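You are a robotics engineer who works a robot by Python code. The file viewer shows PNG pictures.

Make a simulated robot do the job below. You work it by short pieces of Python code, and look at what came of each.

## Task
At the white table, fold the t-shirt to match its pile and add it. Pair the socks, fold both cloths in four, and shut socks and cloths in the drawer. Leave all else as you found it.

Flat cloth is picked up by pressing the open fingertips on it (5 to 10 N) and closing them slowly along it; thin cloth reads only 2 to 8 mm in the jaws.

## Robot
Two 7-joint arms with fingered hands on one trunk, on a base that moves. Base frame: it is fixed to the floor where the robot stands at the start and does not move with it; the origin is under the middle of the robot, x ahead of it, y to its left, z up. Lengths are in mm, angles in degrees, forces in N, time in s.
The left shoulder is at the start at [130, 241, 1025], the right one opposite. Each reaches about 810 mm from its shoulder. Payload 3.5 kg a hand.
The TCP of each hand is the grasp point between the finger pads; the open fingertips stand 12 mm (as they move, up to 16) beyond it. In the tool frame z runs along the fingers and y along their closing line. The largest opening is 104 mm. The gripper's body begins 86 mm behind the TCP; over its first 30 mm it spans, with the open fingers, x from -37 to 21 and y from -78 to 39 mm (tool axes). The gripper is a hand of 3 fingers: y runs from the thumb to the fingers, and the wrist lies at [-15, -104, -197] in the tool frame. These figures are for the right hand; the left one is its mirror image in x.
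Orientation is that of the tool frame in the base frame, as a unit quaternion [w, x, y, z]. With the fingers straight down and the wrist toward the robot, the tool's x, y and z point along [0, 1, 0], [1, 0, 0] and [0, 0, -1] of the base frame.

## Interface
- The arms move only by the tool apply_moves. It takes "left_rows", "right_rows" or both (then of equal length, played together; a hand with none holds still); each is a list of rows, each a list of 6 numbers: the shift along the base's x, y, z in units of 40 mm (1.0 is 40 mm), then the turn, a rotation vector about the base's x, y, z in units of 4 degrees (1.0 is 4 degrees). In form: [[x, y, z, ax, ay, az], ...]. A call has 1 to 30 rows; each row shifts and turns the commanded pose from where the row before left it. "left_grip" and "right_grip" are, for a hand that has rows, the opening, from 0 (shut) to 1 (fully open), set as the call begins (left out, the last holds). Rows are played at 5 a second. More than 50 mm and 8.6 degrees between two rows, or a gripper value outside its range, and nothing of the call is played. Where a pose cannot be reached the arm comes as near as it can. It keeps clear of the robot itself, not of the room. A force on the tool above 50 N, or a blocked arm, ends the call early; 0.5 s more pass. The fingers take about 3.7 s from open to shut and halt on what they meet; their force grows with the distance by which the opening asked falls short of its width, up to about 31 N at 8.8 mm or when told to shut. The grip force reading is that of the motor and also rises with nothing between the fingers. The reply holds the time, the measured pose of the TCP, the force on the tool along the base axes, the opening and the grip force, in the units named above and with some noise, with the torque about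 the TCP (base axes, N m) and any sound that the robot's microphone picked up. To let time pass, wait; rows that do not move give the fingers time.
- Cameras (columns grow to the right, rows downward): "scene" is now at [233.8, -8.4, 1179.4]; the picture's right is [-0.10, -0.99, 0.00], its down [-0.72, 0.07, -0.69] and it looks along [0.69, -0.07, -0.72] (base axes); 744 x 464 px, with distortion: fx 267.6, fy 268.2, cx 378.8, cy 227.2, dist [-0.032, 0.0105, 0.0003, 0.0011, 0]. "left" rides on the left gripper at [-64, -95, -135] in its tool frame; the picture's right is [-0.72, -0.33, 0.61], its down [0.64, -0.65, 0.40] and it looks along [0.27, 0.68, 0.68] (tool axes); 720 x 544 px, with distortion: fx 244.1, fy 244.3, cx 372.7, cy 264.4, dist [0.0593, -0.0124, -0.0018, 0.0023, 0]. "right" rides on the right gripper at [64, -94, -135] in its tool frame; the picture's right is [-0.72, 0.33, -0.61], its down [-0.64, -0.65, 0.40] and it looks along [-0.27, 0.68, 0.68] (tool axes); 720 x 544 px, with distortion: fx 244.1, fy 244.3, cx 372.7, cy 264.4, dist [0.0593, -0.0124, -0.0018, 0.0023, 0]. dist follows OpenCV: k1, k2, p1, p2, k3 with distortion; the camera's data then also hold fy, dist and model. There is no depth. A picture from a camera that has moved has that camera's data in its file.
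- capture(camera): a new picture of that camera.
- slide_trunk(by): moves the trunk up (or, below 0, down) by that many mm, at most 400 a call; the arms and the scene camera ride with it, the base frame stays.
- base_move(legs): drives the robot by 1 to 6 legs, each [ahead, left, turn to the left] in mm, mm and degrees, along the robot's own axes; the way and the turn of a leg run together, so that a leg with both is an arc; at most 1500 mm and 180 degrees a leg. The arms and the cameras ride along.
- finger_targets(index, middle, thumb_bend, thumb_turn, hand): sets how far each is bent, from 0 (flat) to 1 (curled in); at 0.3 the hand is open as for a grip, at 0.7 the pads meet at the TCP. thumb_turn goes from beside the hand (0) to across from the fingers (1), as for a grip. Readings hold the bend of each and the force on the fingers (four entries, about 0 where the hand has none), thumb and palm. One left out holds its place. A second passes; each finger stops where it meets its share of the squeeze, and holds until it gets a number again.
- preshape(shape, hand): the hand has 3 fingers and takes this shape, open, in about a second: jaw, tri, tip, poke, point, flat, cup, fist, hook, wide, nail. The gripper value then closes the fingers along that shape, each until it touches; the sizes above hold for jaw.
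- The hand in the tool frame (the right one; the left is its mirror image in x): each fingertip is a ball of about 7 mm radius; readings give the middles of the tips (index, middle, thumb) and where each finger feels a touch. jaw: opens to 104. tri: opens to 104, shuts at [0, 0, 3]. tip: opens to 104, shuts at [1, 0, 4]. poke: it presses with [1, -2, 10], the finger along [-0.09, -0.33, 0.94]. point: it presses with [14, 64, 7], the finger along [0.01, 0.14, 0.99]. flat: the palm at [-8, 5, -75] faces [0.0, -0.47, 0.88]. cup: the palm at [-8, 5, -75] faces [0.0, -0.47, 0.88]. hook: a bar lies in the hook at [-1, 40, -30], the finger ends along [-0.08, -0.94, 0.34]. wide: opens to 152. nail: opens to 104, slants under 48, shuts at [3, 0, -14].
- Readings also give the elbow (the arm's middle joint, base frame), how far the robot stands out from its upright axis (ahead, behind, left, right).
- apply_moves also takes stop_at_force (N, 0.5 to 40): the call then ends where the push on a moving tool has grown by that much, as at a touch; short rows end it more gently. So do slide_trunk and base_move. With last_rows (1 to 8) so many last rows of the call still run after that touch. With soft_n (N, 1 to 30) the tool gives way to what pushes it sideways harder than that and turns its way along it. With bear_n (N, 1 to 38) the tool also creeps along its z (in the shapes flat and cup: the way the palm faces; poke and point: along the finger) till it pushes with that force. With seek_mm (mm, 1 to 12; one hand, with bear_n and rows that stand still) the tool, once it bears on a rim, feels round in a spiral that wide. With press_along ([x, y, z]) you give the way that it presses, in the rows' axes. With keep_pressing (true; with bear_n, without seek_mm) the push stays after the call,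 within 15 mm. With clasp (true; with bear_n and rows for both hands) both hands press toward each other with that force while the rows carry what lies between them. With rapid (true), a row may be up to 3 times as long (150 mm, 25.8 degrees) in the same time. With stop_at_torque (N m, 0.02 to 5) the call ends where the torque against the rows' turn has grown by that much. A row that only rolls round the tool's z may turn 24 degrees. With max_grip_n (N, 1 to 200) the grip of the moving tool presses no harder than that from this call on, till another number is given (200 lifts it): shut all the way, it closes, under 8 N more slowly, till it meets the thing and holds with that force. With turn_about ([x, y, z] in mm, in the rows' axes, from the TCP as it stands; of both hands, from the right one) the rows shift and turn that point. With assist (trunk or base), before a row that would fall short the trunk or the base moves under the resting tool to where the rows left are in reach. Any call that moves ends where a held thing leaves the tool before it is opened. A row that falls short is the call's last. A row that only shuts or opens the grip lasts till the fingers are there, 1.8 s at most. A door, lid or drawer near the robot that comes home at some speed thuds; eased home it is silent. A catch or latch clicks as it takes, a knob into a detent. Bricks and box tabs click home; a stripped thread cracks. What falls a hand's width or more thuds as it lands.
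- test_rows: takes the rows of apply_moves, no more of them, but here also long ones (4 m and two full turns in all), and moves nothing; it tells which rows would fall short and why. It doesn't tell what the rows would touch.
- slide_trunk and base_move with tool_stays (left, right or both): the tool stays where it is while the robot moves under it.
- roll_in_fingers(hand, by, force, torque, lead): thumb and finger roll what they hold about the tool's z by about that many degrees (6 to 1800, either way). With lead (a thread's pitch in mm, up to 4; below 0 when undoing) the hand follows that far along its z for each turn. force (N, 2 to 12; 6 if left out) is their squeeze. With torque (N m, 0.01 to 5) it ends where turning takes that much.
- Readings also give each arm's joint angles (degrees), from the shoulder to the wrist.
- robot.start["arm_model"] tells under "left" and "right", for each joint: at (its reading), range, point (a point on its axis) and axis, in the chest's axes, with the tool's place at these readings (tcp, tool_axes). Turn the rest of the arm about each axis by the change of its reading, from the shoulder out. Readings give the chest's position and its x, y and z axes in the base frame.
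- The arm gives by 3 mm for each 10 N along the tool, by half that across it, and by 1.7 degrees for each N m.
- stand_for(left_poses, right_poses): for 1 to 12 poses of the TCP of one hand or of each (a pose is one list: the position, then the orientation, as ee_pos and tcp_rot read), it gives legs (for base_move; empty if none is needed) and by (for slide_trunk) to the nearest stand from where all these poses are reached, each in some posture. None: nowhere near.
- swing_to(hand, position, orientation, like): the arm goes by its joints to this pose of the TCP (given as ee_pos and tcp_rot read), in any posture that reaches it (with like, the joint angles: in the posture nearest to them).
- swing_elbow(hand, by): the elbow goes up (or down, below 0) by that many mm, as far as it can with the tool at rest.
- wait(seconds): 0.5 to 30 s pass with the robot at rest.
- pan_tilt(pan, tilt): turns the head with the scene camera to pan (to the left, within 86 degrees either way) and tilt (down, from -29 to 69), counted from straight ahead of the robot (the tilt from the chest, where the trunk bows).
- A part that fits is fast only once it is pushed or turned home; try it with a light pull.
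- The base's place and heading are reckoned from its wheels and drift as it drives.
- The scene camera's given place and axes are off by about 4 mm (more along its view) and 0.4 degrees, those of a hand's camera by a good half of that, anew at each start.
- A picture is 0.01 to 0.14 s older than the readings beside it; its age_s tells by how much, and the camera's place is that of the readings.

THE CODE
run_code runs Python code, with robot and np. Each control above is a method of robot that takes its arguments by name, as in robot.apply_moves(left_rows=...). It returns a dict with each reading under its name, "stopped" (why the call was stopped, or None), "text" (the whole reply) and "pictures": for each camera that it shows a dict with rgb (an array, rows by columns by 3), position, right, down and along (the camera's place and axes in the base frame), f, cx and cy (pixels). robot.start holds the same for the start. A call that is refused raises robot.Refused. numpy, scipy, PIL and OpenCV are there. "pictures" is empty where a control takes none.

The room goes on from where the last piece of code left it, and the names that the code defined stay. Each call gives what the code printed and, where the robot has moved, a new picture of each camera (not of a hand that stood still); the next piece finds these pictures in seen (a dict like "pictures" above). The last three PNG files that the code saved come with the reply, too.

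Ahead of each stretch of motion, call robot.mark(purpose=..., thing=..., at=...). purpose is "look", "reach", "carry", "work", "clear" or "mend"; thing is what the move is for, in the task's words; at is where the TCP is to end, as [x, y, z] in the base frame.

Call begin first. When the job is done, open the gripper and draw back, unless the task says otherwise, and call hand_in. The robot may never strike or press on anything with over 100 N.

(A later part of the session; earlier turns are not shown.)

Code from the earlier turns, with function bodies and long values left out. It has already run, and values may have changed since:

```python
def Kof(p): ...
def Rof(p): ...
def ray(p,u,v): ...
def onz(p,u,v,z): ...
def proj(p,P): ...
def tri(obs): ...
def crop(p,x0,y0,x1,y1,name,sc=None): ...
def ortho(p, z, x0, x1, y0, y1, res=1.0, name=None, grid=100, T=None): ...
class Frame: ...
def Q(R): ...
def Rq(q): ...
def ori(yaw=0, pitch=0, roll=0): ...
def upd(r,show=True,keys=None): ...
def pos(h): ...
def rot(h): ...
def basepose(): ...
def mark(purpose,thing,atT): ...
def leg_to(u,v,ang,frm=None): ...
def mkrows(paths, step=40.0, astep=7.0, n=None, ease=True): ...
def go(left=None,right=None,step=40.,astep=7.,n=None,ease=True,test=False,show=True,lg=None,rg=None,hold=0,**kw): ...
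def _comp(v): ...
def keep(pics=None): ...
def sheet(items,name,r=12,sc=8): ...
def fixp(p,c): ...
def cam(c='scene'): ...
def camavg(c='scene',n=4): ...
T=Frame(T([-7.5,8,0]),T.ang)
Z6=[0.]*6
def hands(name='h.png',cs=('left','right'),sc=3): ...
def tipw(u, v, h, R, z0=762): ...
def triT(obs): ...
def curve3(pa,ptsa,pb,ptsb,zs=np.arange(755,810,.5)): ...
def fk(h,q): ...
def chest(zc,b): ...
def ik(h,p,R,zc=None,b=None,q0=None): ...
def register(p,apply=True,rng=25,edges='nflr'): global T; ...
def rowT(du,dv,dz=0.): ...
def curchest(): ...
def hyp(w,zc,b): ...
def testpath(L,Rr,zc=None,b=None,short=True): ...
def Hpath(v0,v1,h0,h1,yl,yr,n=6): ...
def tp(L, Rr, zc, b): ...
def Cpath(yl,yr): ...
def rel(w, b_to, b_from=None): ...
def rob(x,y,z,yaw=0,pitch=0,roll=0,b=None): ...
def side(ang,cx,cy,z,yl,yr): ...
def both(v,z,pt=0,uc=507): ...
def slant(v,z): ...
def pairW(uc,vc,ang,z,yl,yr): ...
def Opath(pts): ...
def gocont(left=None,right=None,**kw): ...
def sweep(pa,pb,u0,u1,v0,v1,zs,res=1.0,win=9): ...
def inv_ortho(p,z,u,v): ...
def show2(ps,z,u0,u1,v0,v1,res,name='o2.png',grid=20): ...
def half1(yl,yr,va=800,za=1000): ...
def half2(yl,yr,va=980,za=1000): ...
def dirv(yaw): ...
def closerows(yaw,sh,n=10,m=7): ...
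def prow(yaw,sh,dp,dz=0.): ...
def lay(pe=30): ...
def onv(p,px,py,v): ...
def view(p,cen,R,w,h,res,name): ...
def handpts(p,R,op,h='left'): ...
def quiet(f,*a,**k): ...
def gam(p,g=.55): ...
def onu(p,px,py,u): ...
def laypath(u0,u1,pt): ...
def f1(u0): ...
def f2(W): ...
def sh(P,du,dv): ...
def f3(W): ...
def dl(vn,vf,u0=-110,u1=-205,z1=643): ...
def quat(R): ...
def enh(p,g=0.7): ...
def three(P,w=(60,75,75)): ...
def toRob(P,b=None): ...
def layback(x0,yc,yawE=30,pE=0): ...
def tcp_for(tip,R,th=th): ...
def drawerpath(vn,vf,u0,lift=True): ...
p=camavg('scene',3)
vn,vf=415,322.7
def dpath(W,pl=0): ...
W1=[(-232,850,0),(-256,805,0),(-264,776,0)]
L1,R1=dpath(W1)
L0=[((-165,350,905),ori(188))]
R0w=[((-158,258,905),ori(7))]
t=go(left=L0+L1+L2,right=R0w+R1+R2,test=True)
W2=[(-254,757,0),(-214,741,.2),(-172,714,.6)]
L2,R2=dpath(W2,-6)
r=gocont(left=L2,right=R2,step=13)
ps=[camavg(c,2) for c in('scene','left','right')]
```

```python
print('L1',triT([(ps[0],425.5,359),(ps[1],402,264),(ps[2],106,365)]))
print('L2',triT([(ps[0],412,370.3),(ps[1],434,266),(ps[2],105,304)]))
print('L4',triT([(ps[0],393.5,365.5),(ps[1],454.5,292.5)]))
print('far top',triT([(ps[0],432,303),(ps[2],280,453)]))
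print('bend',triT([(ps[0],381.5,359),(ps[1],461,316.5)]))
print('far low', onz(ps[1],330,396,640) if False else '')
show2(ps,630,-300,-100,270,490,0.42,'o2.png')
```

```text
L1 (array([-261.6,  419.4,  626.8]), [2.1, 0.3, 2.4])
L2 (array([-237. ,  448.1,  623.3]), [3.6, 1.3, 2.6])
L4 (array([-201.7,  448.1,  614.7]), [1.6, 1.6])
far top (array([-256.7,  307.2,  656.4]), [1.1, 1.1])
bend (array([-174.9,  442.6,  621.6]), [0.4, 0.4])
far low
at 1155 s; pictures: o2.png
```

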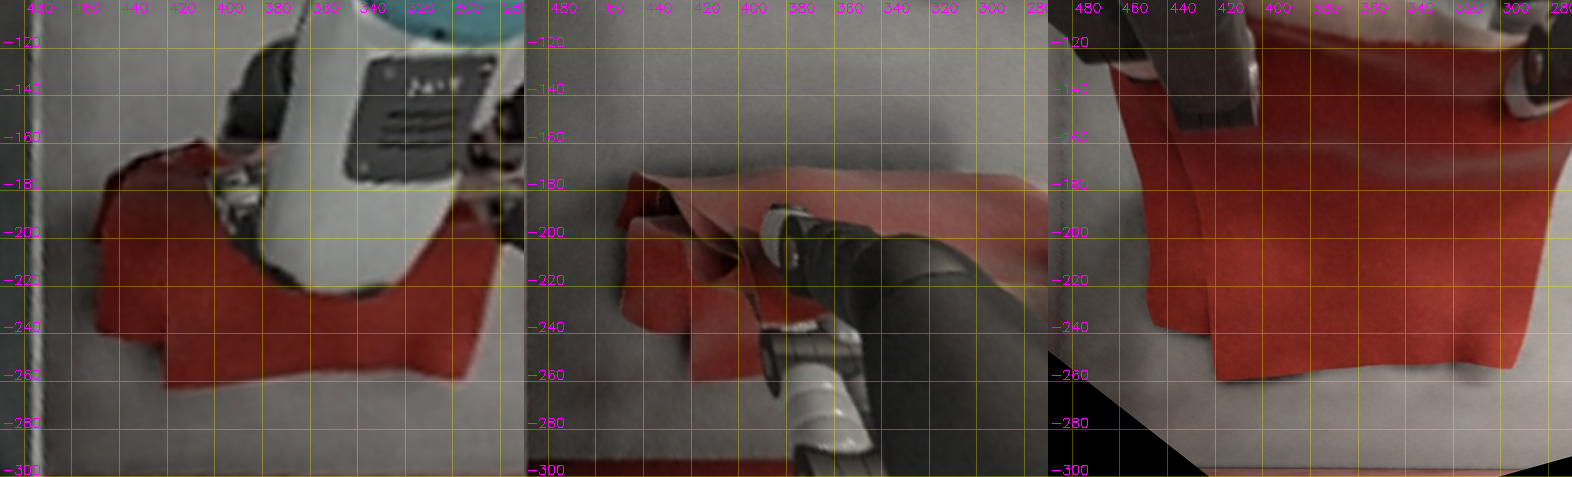

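```python
mark('mend','red cloth',(-288,vf,770))
W=[(-195,748,.3),(-235,780,0),(-275,782,0),(-288,774,0)]
L2,R2=dpath(W,-6)
t=go(left=L2,right=R2,test=True)
if 'every row is in reach' in t['text']:
    r=gocont(left=L2,right=R2,step=18); print(r['left_fingertips'],r['right_fingertips'])
    ps=[camavg(c,2) for c in('scene','left','right')]
    crop(enh(ps[1],.6),290,270,510,450,'l.png'); crop(enh(ps[0],.6),410,310,475,385,'s.png')
```

```text
TEST 5 every row is in reach
left fingertips at the last pose, as now bent (base frame): [[234.0, -181.0, 770.0], [241.0, -193.0, 769.0], [250.0, -179.0, 771.0]]
right fingertips at the last pose, as now bent (base frame): [[268.0, -266.0, 771.0], [273.0, -281.0, 770.0], [257.0, -277.0, 771.0]]
t 1157.0 stopped: None
  left T [-287.4  414.8  774.5] F [-1.5, -1.2, -1.3] gap 0.0 gf 20.3 elb [ 90. 460. 989.] q [87.3, 8.0, -94.3, 106.2, 74.2, -51.9, -3.3]
  right T [-288.2  322.7  774.2] F [0.8, 0.1, -0.7] gap 0.0 gf 19.9 elb [-656.  393. 1003.] q [77.7, 58.9, -80.9, 121.4, 83.2, -49.8, -19.9]
  > left joints allow a turn about the tool's z of: [80.0, -70.0]
  > right joints allow a turn about the tool's z of: [80.0, -170.0]
[[-4.3, 4.4, 3.7], [9.8, 2.4, 5.3], [0.3, -10.7, 3.9]] [[5.2, 2.5, 4.0], [-10.4, 1.7, 5.0], [-0.9, -12.0, 4.6]]
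at 1157 s; pictures: scene, right, left, l.png, s.png
```

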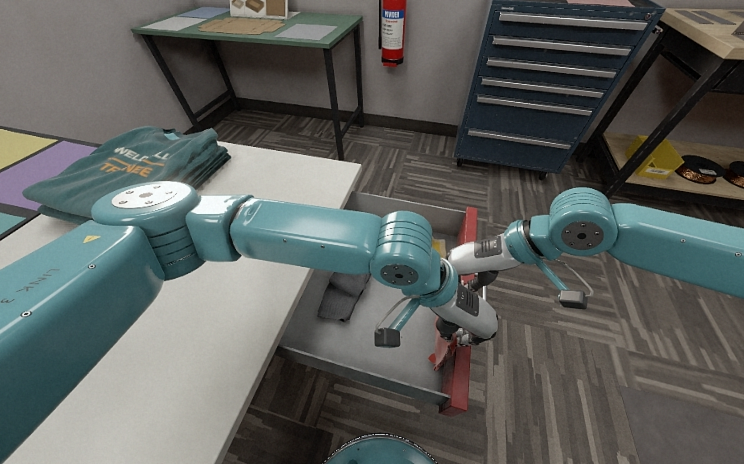

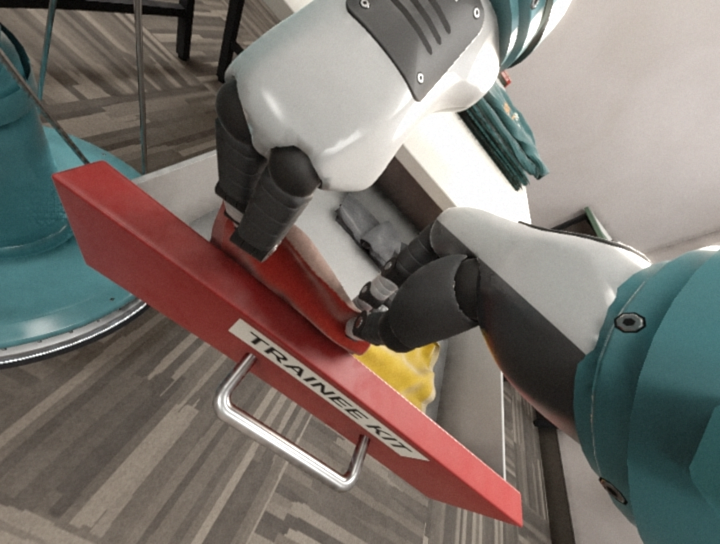

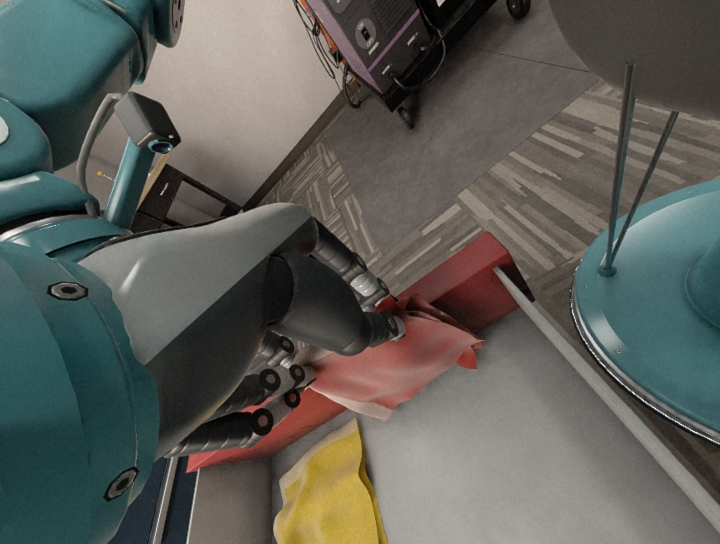

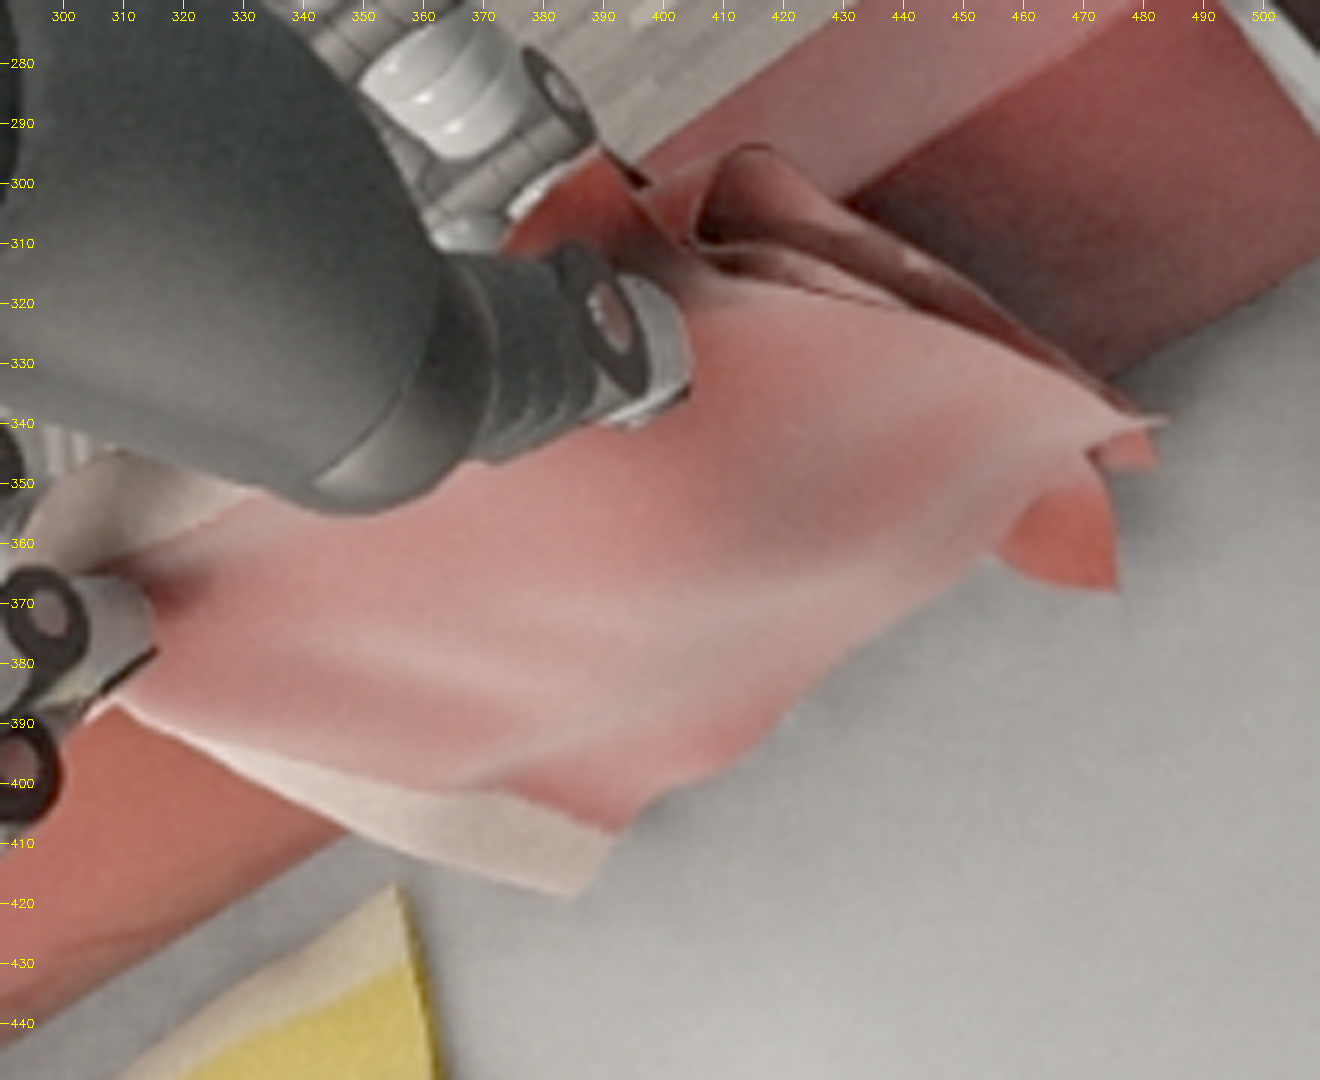

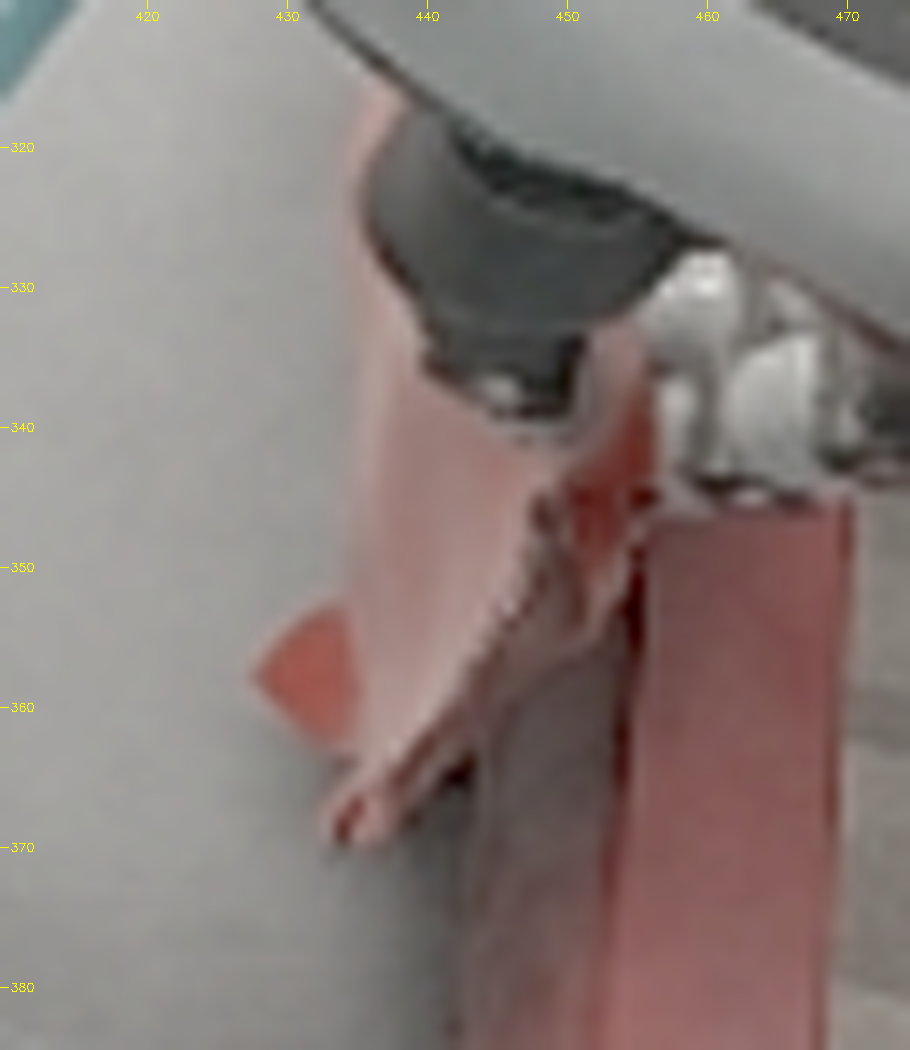

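```python
print('L3',triT([(ps[0],427.5,357.7),(ps[1],476,368)]))
print('L4',triT([(ps[0],433.5,370),(ps[1],484,339.5)]))
print('L2',triT([(ps[0],436.5,369),(ps[1],482.5,347.5)]))
for z in (625,635,645,655): print(z,T.inv(onz(ps[1],386,419,z)).round())
```

```text
L3 (array([-267.2,  415.6,  620.4]), [1.0, 1.0])
L4 (array([-278.6,  443.2,  650.6]), [1.2, 1.2])
L2 (array([-291.6,  426.2,  588.7]), [2.8, 2.8])
625 [-264.  293.  625.]
635 [-262.  299.  635.]
645 [-259.  306.  645.]
655 [-257.  313.  655.]
at 1157 s; pictures: none, as the robot has not moved
```

```python
W=[(-289,790,0)]
L2,R2=dpath(W,-6); r=gocont(left=L2,right=R2,step=12,show=False,hold=2)
W=[(-266,774,0),(-238,753,0),(-200,728,.2),(-160,697,.6),(-128,664,.9),(-110,644,1)]
L2,R2=dpath(W,-6)
t=go(left=L2,right=R2,test=True)
if 'every row is in reach' in t['text']:
    mark('carry','red cloth',R2[-1][0])
    r=gocont(left=L2,right=R2,step=17); print(r['left_fingertips'],r['right_fingertips'])
    ps=[camavg(c,3) for c in('scene','left','right')]
    crop(enh(ps[1],.6),300,180,520,420,'l.png'); crop(enh(ps[0],.6),335,275,440,380,'s.png')
    show2(ps,626,-300,-80,270,490,0.42,'o2.png')
```

```text
TEST 7 every row is in reach
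left fingertips at the last pose, as now bent (base frame): [[404.0, -127.0, 640.0], [411.0, -139.0, 639.0], [419.0, -126.0, 641.0]]
right fingertips at the last pose, as now bent (base frame): [[437.0, -212.0, 640.0], [442.0, -226.0, 639.0], [426.0, -223.0, 640.0]]
t 1162.4 stopped: None
  left T [-109.8  414.6  643.1] F [-2.1, -1.2, -0.4] gap 0.0 gf 20.1 elb [196. 537. 958.] q [79.1, 32.0, -104.2, 103.7, 77.8, -42.0, -32.0]
  right T [-109.8  322.7  643.2] F [0.4, -1.3, 0.2] gap 0.0 gf 19.4 elb [-477.  359.  915.] q [69.6, 20.6, -88.4, 86.3, 65.5, -41.6, -12.4]
  > left joints allow a turn about the tool's z of: [70.0, -150.0]
  > right joints allow a turn about the tool's z of: [80.0, -80.0]
[[-4.3, 4.4, 3.7], [9.8, 2.4, 5.3], [0.3, -10.7, 3.9]] [[5.2, 2.5, 4.0], [-10.4, 1.7, 5.0], [-0.9, -12.0, 4.6]]
at 1163 s; pictures: scene, right, left, l.png, s.png, o2.png
```

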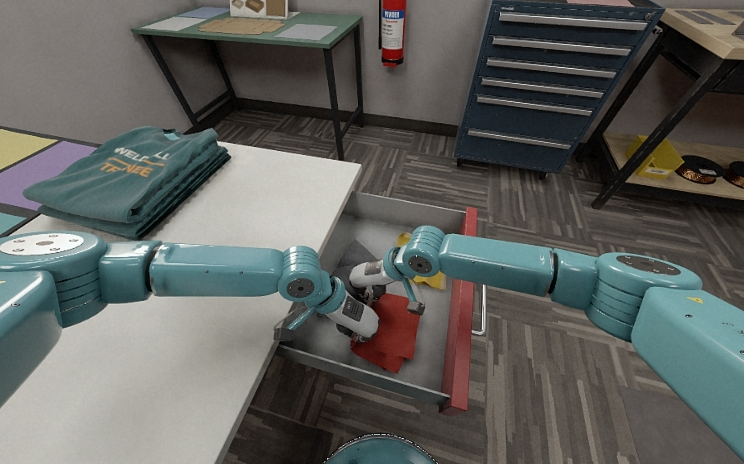

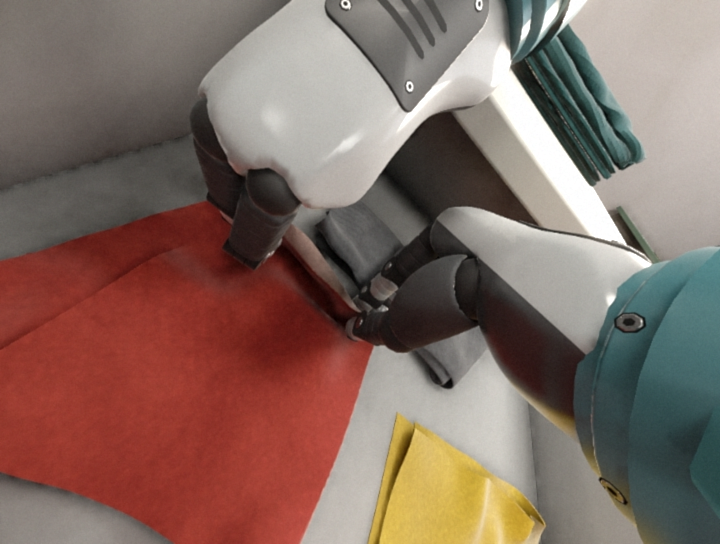

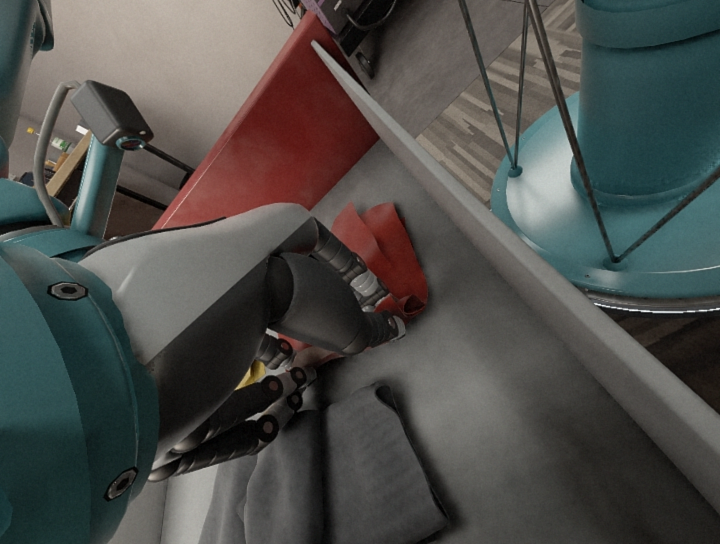

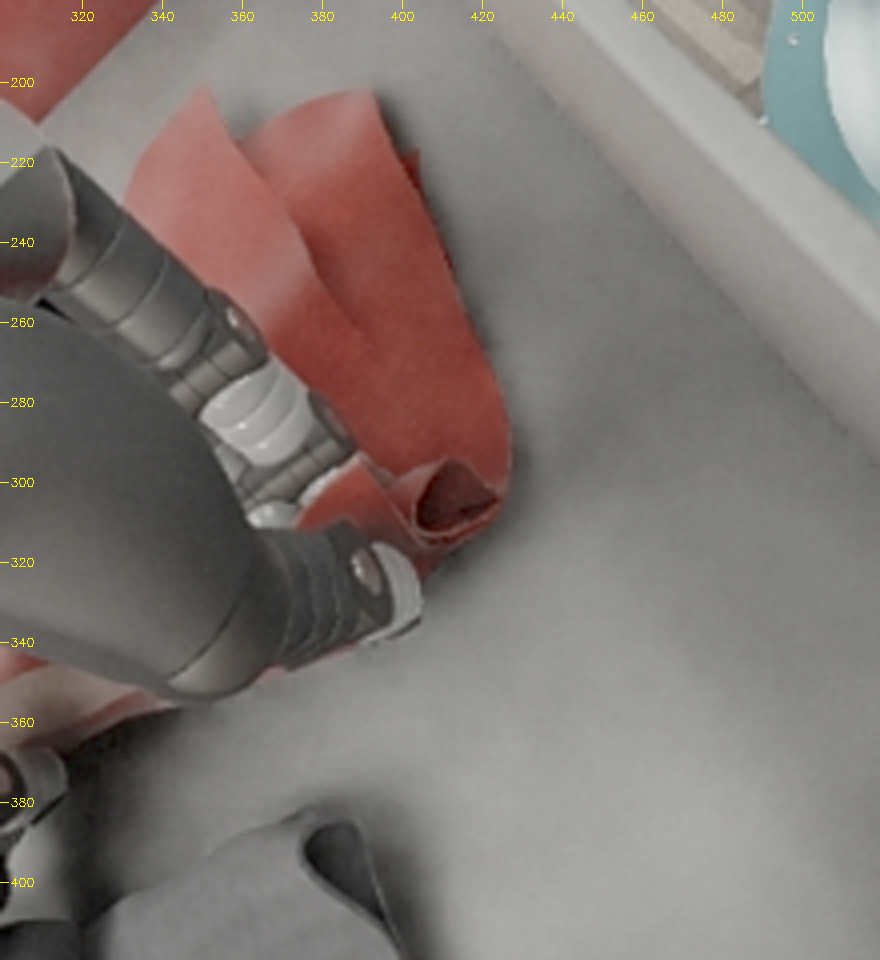

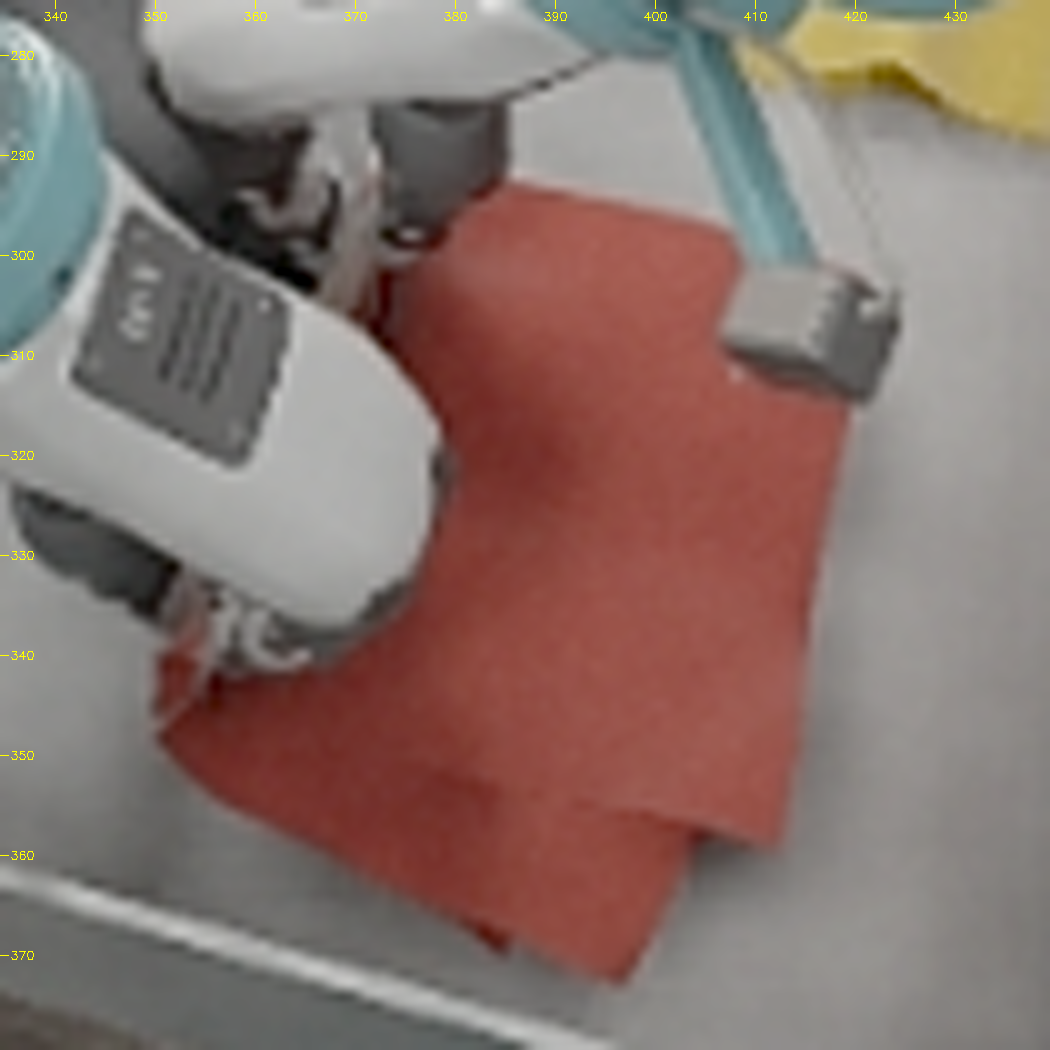

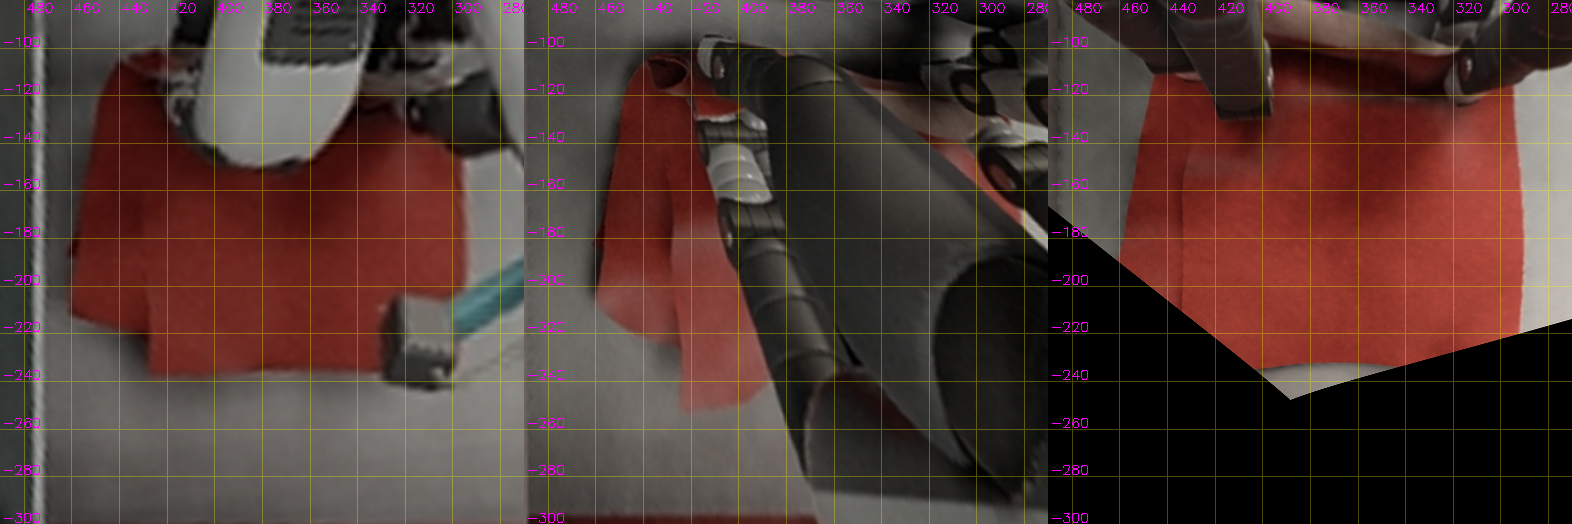

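```python
Lf=rob(520,-100,930,-92); Rf=rob(612,-102,930,88)
Lw=[((-135,vn,685),ori(183,-5)),((-170,vn-5,780),ori(184,-2)),((-200,335,885),ori(188)),Lf]
Rw=[((-135,vf,685),ori(2)),((-168,vf-5,780),ori(3)),((-190,243,885),ori(8)),Rf]
t=go(left=Lw,right=Rw,test=True)
if 'every row is in reach' in t['text']:
    mark('mend','red cloth',Rf[0])
    r=gocont(left=Lw,right=Rw,step=28); print(r['left_fingertips'],r['right_fingertips'])
    r=robot.base_move(legs=[leg_to(-246,783,-15)]); upd(r); print(basepose())
    p=camavg('scene',3); register(p); print(basepose())
    ps=[camavg(c,2) for c in('scene','left','right')]
    crop(enh(ps[1],.6),280,240,500,460,'l.png'); crop(enh(ps[0],.6),385,150,485,270,'s.png'); crop(ps[2],160,170,400,420,'r.png')
```

```text
TEST 12 every row is in reach
left fingertips at the last pose, as now bent (base frame): [[349.0, -315.0, 927.0], [358.0, -326.0, 926.0], [364.0, -311.0, 927.0]]
right fingertips at the last pose, as now bent (base frame): [[402.0, -390.0, 926.0], [410.0, -403.0, 925.0], [393.0, -403.0, 926.0]]
t 1166.5 stopped: None
  left T [-218.4  253.9  930.6] F [-1.3, 0.1, -1.8] gap 0.0 gf 19.2 elb [  92.  447. 1085.] q [104.2, 7.8, -80.6, 76.8, 103.0, -65.3, -25.3]
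  right T [-196.3  163.6  930.5] F [0.0, -1.4, -1.2] gap 0.0 gf 19.6 elb [-494.  312. 1063.] q [98.6, 25.9, -69.1, 66.4, 105.7, -80.0, -48.9]
  > left joints allow a turn about the tool's z of: [50.0, -140.0]
  > right joints allow a turn about the tool's z of: [80.0, -30.0]
[[-4.0, 5.4, 3.7], [9.8, 2.4, 5.3], [0.3, -10.7, 3.9]] [[5.2, 2.5, 4.0], [-10.4, 1.7, 5.0], [-0.9, -12.0, 4.6]]
t 1169.8 stopped: None
  left T [226.5 550.4 930.3] F [-0.5, -1.5, -1.3] gap 0.0 gf 20.0 elb [ 215.  916. 1085.] q [104.1, 7.7, -80.6, 76.8, 102.9, -65.2, -25.3]
  right T [315.3 524.4 930.4] F [2.4, -0.4, -1.1] gap 0.0 gf 19.7 elb [  37.  341. 1063.] q [98.6, 26.0, -69.2, 66.5, 105.6, -79.9, -48.8]
[-247.14109557  781.21086771  -15.09932069]
reg [ 1.13 -6.62 -0.37] {'n': (35, -0.5), 'f': (26, -3.4), 'l': (0, 0.0), 'r': (19, -0.1)}
[-248.99984685  783.93094098  -14.72442232]
at 1171 s; pictures: scene, right, left, l.png, s.png, r.png
```

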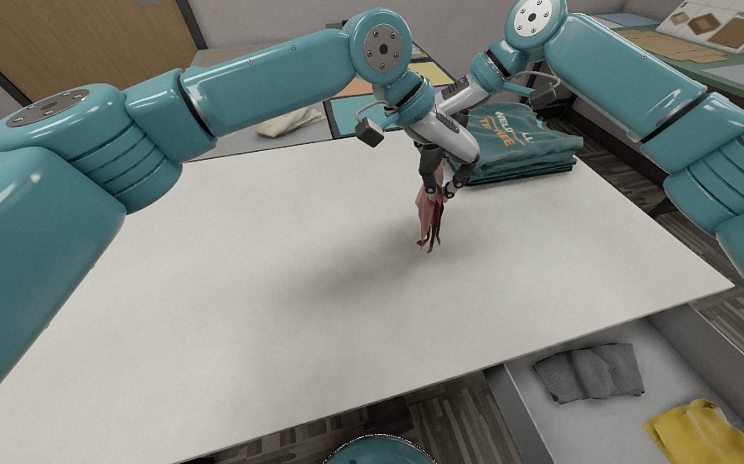

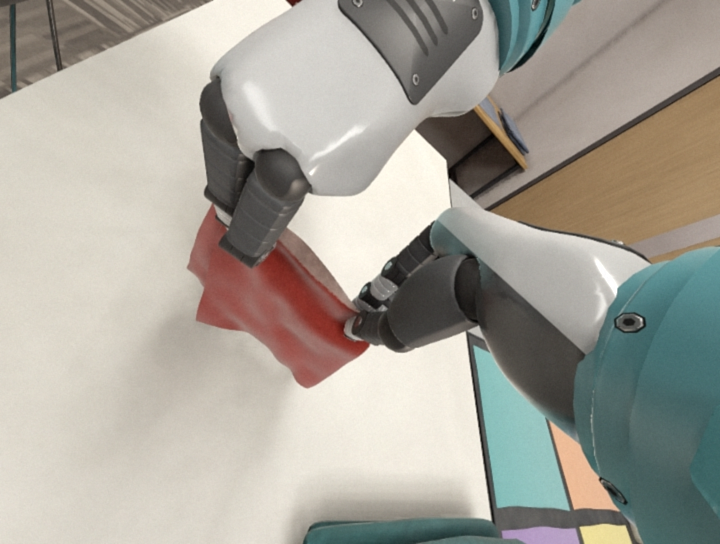

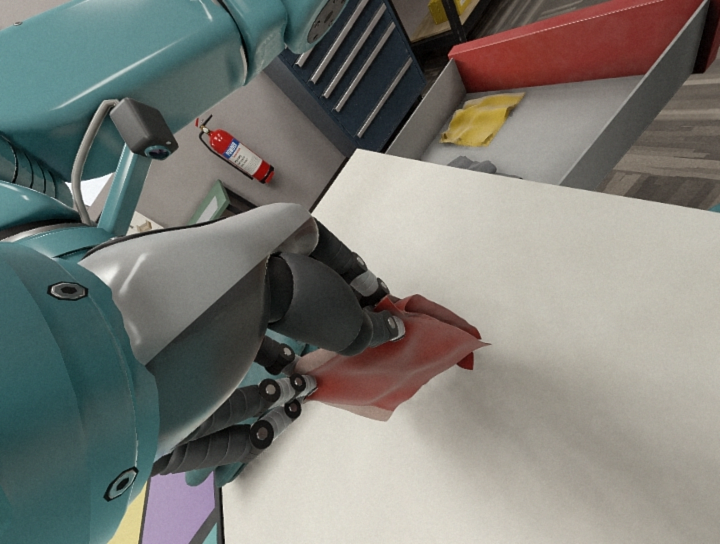

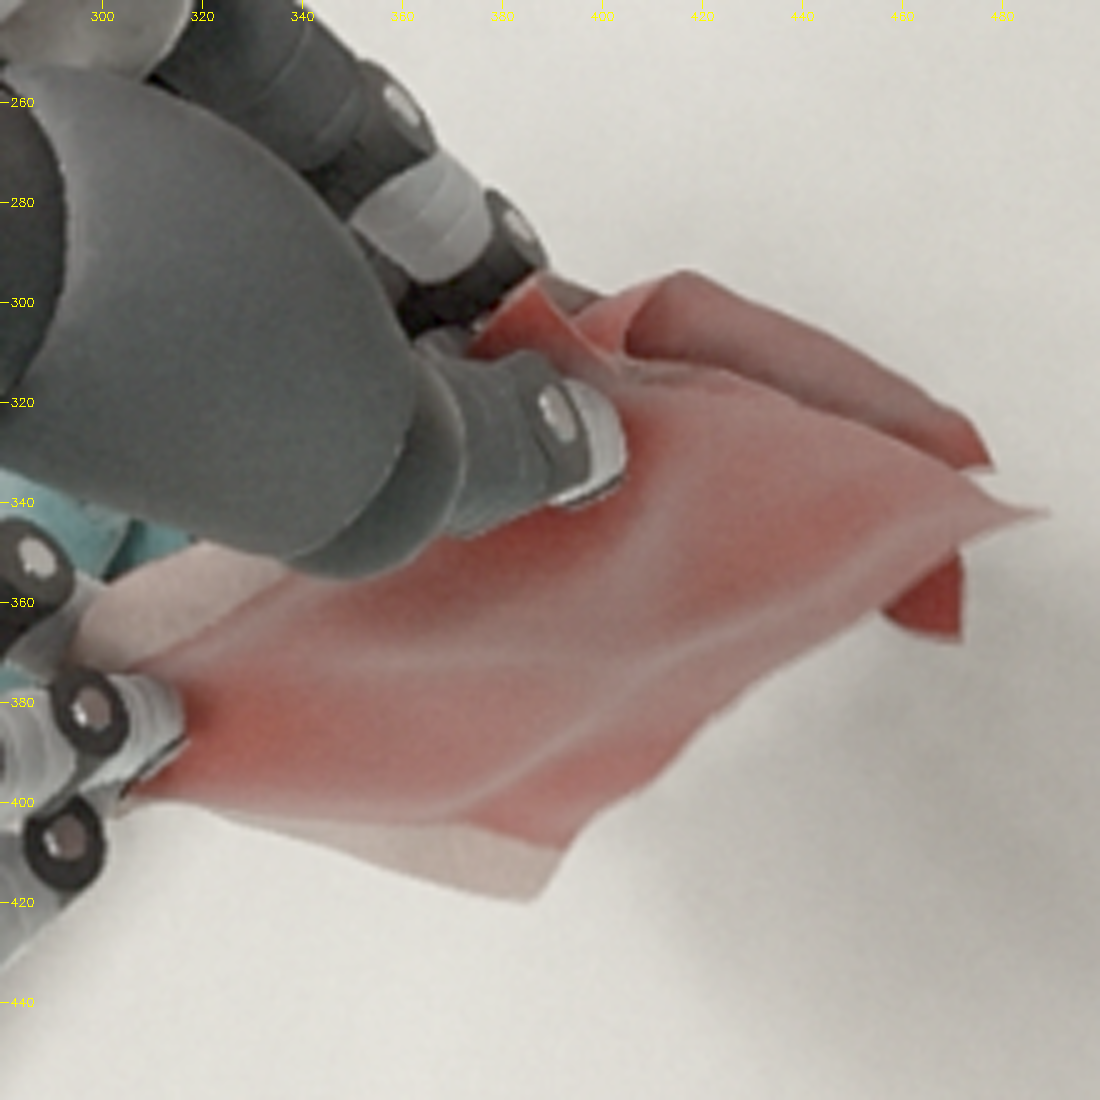

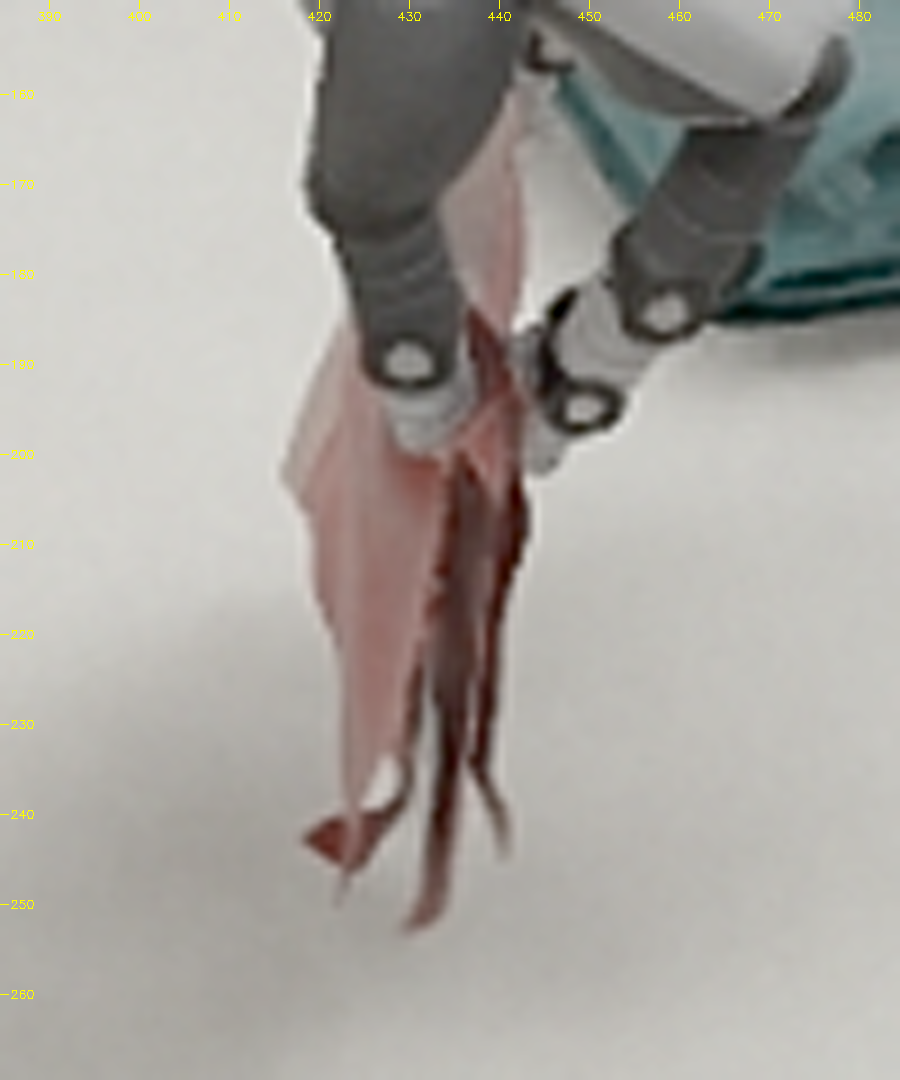

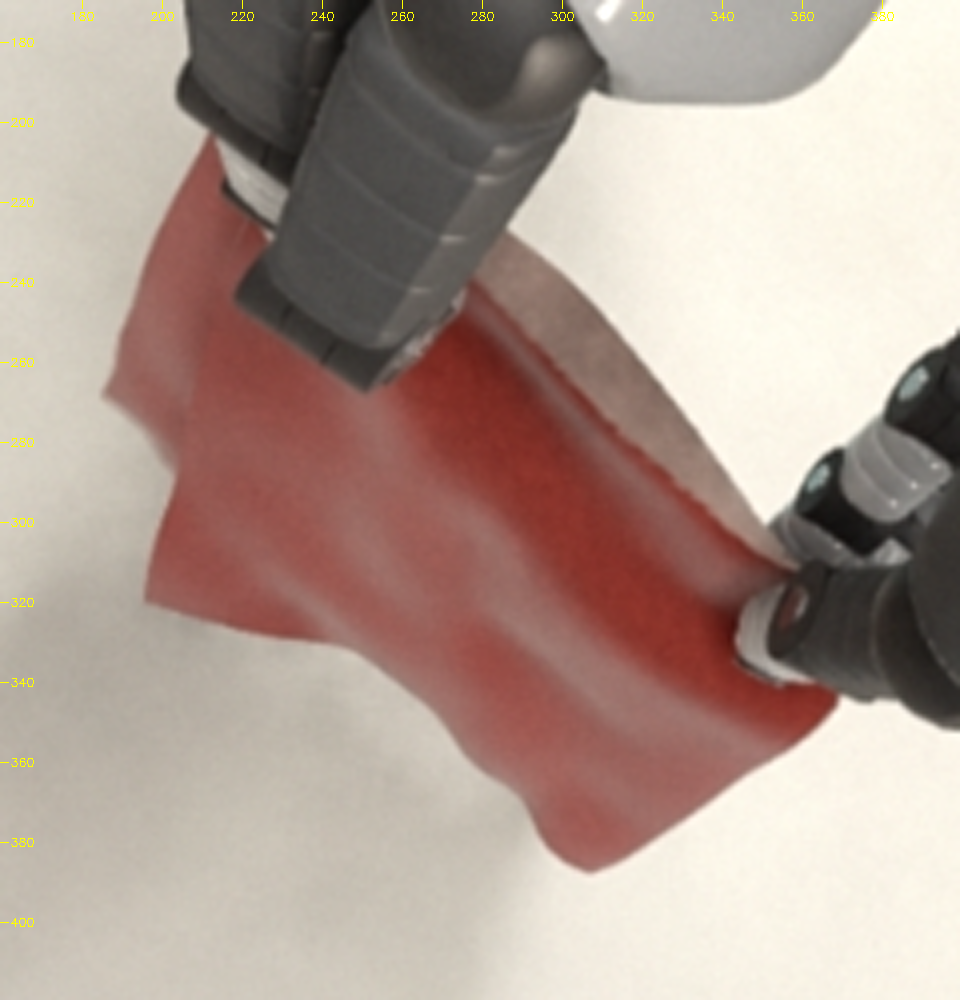

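```python
for n,o in dict(L4=[(ps[0],422,250),(ps[1],489,342)],L3=[(ps[0],418,243),(ps[1],471.5,368)],L2=[(ps[0],429,253),(ps[1],478.5,333.5),(ps[2],185,268)],L1=[(ps[0],441,245),(ps[2],195.5,320)],farL=[(ps[0],415.7,202),(ps[1],386,420)]).items():
    X,e=triT(o); print(n,toRob(X),e)
print(toRob(pos('left')),toRob(pos('right')))
```

```text
L4 [485.7 -81.3 817.9] [2.0, 2.0]
L3 [517.8 -78.8 795.5] [2.8, 2.8]
L2 [487.5 -95.7 807.7] [2.3, 2.3, 1.1]
L1 [ 520.2 -125.6  789.9] [3.4, 3.4]
farL [635.1 -85.5 792.3] [2.4, 2.4]
[517.5 -99.5 930.3] [ 610.  -101.4  930.4]
at 1171 s; pictures: none, as the robot has not moved
```

```python
W=[(14,897),(55,880),(100,848),(130,808),(143,780)]
Lw=[rob(520,-100+d,z,-92) for d,z in W]; Rw=[rob(611,-102+d,z,87) for d,z in W]
t=go(left=Lw,right=Rw,test=True)
if 'every row is in reach' in t['text']:
    mark('mend','red cloth',Rw[-1][0])
    r=gocont(left=Lw,right=Rw,step=22)
    r=robot.apply_moves(left_rows=[Z6]*3,right_rows=[Z6]*3,left_grip=0.22,right_grip=0.22); upd(r,False)
    Lw=[rob(520,50,800,-92),rob(515,75,835,-85),rob(490,130,835,-65)]; Rw=[rob(611,46,800,87),rob(605,10,835,78),rob(540,-100,835,45)]
    t=go(left=Lw,right=Rw,test=True)
    r=gocont(left=Lw,right=Rw,step=30,lg=0.28,rg=0.28)
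    ps=[camavg(c,4) for c in('scene','left','right')]
    show2(ps,765,170,410,480,730,0.48,'o2.png',grid=50)
    three((240,570,770),(45,70,70))
    show2(ps,765,170,410,480,730,0.48,'o2.png',grid=50)
```

```text
TEST 7 every row is in reach
left fingertips at the last pose, as now bent (base frame): [[681.0, 239.0, 776.0], [695.0, 242.0, 775.0], [686.0, 255.0, 776.0]]
right fingertips at the last pose, as now bent (base frame): [[771.0, 248.0, 776.0], [786.0, 248.0, 775.0], [776.0, 234.0, 776.0]]
t 1174.0 stopped: None
  left T [264.8 693.1 779.8] F [-1.0, -1.7, -0.2] gap 0.0 gf 19.9 elb [ 202. 1046. 1000.] q [86.4, 30.9, -83.8, 89.6, 98.2, -57.1, -41.3]
  right T [352.4 667.7 780. ] F [1.8, -1.2, 0.9] gap 0.0 gf 20.2 elb [ 77. 456. 996.] q [86.7, 3.7, -75.4, 48.6, 96.2, -62.6, -51.2]
  > left joints allow a turn about the tool's z of: [80.0, -170.0]
  > right joints allow a turn about the tool's z of: [80.0, -10.0]
TEST 8 every row is in reach
left fingertips at the last pose, as now bent (base frame): [[655.0, 310.0, 831.0], [670.0, 317.0, 831.0], [643.0, 347.0, 832.0]]
right fingertips at the last pose, as now bent (base frame): [[720.0, 120.0, 831.0], [732.0, 108.0, 831.0], [698.0, 87.0, 832.0]]
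t 1177.7 stopped: None
  left T [258.1 785.6 835.4] F [-0.7, -1.0, -1.4] gap 27.0 gf 0.0 elb [ 165. 1157. 1042.] q [92.3, 54.2, -85.2, 116.7, 83.6, -51.4, -3.1]
  right T [248.5 550.  835. ] F [2.2, 0.5, -0.4] gap 29.2 gf 0.1 elb [ -30.  284. 1022.] q [88.9, 43.1, -80.4, 110.7, 64.7, -58.7, 24.8]
  > left joints allow a turn about the tool's z of: [180.0, -150.0]
  > right joints allow a turn about the tool's z of: [150.0, -170.0]
at 1178 s; pictures: scene, right, left, r.png, s.png, o2.png
```

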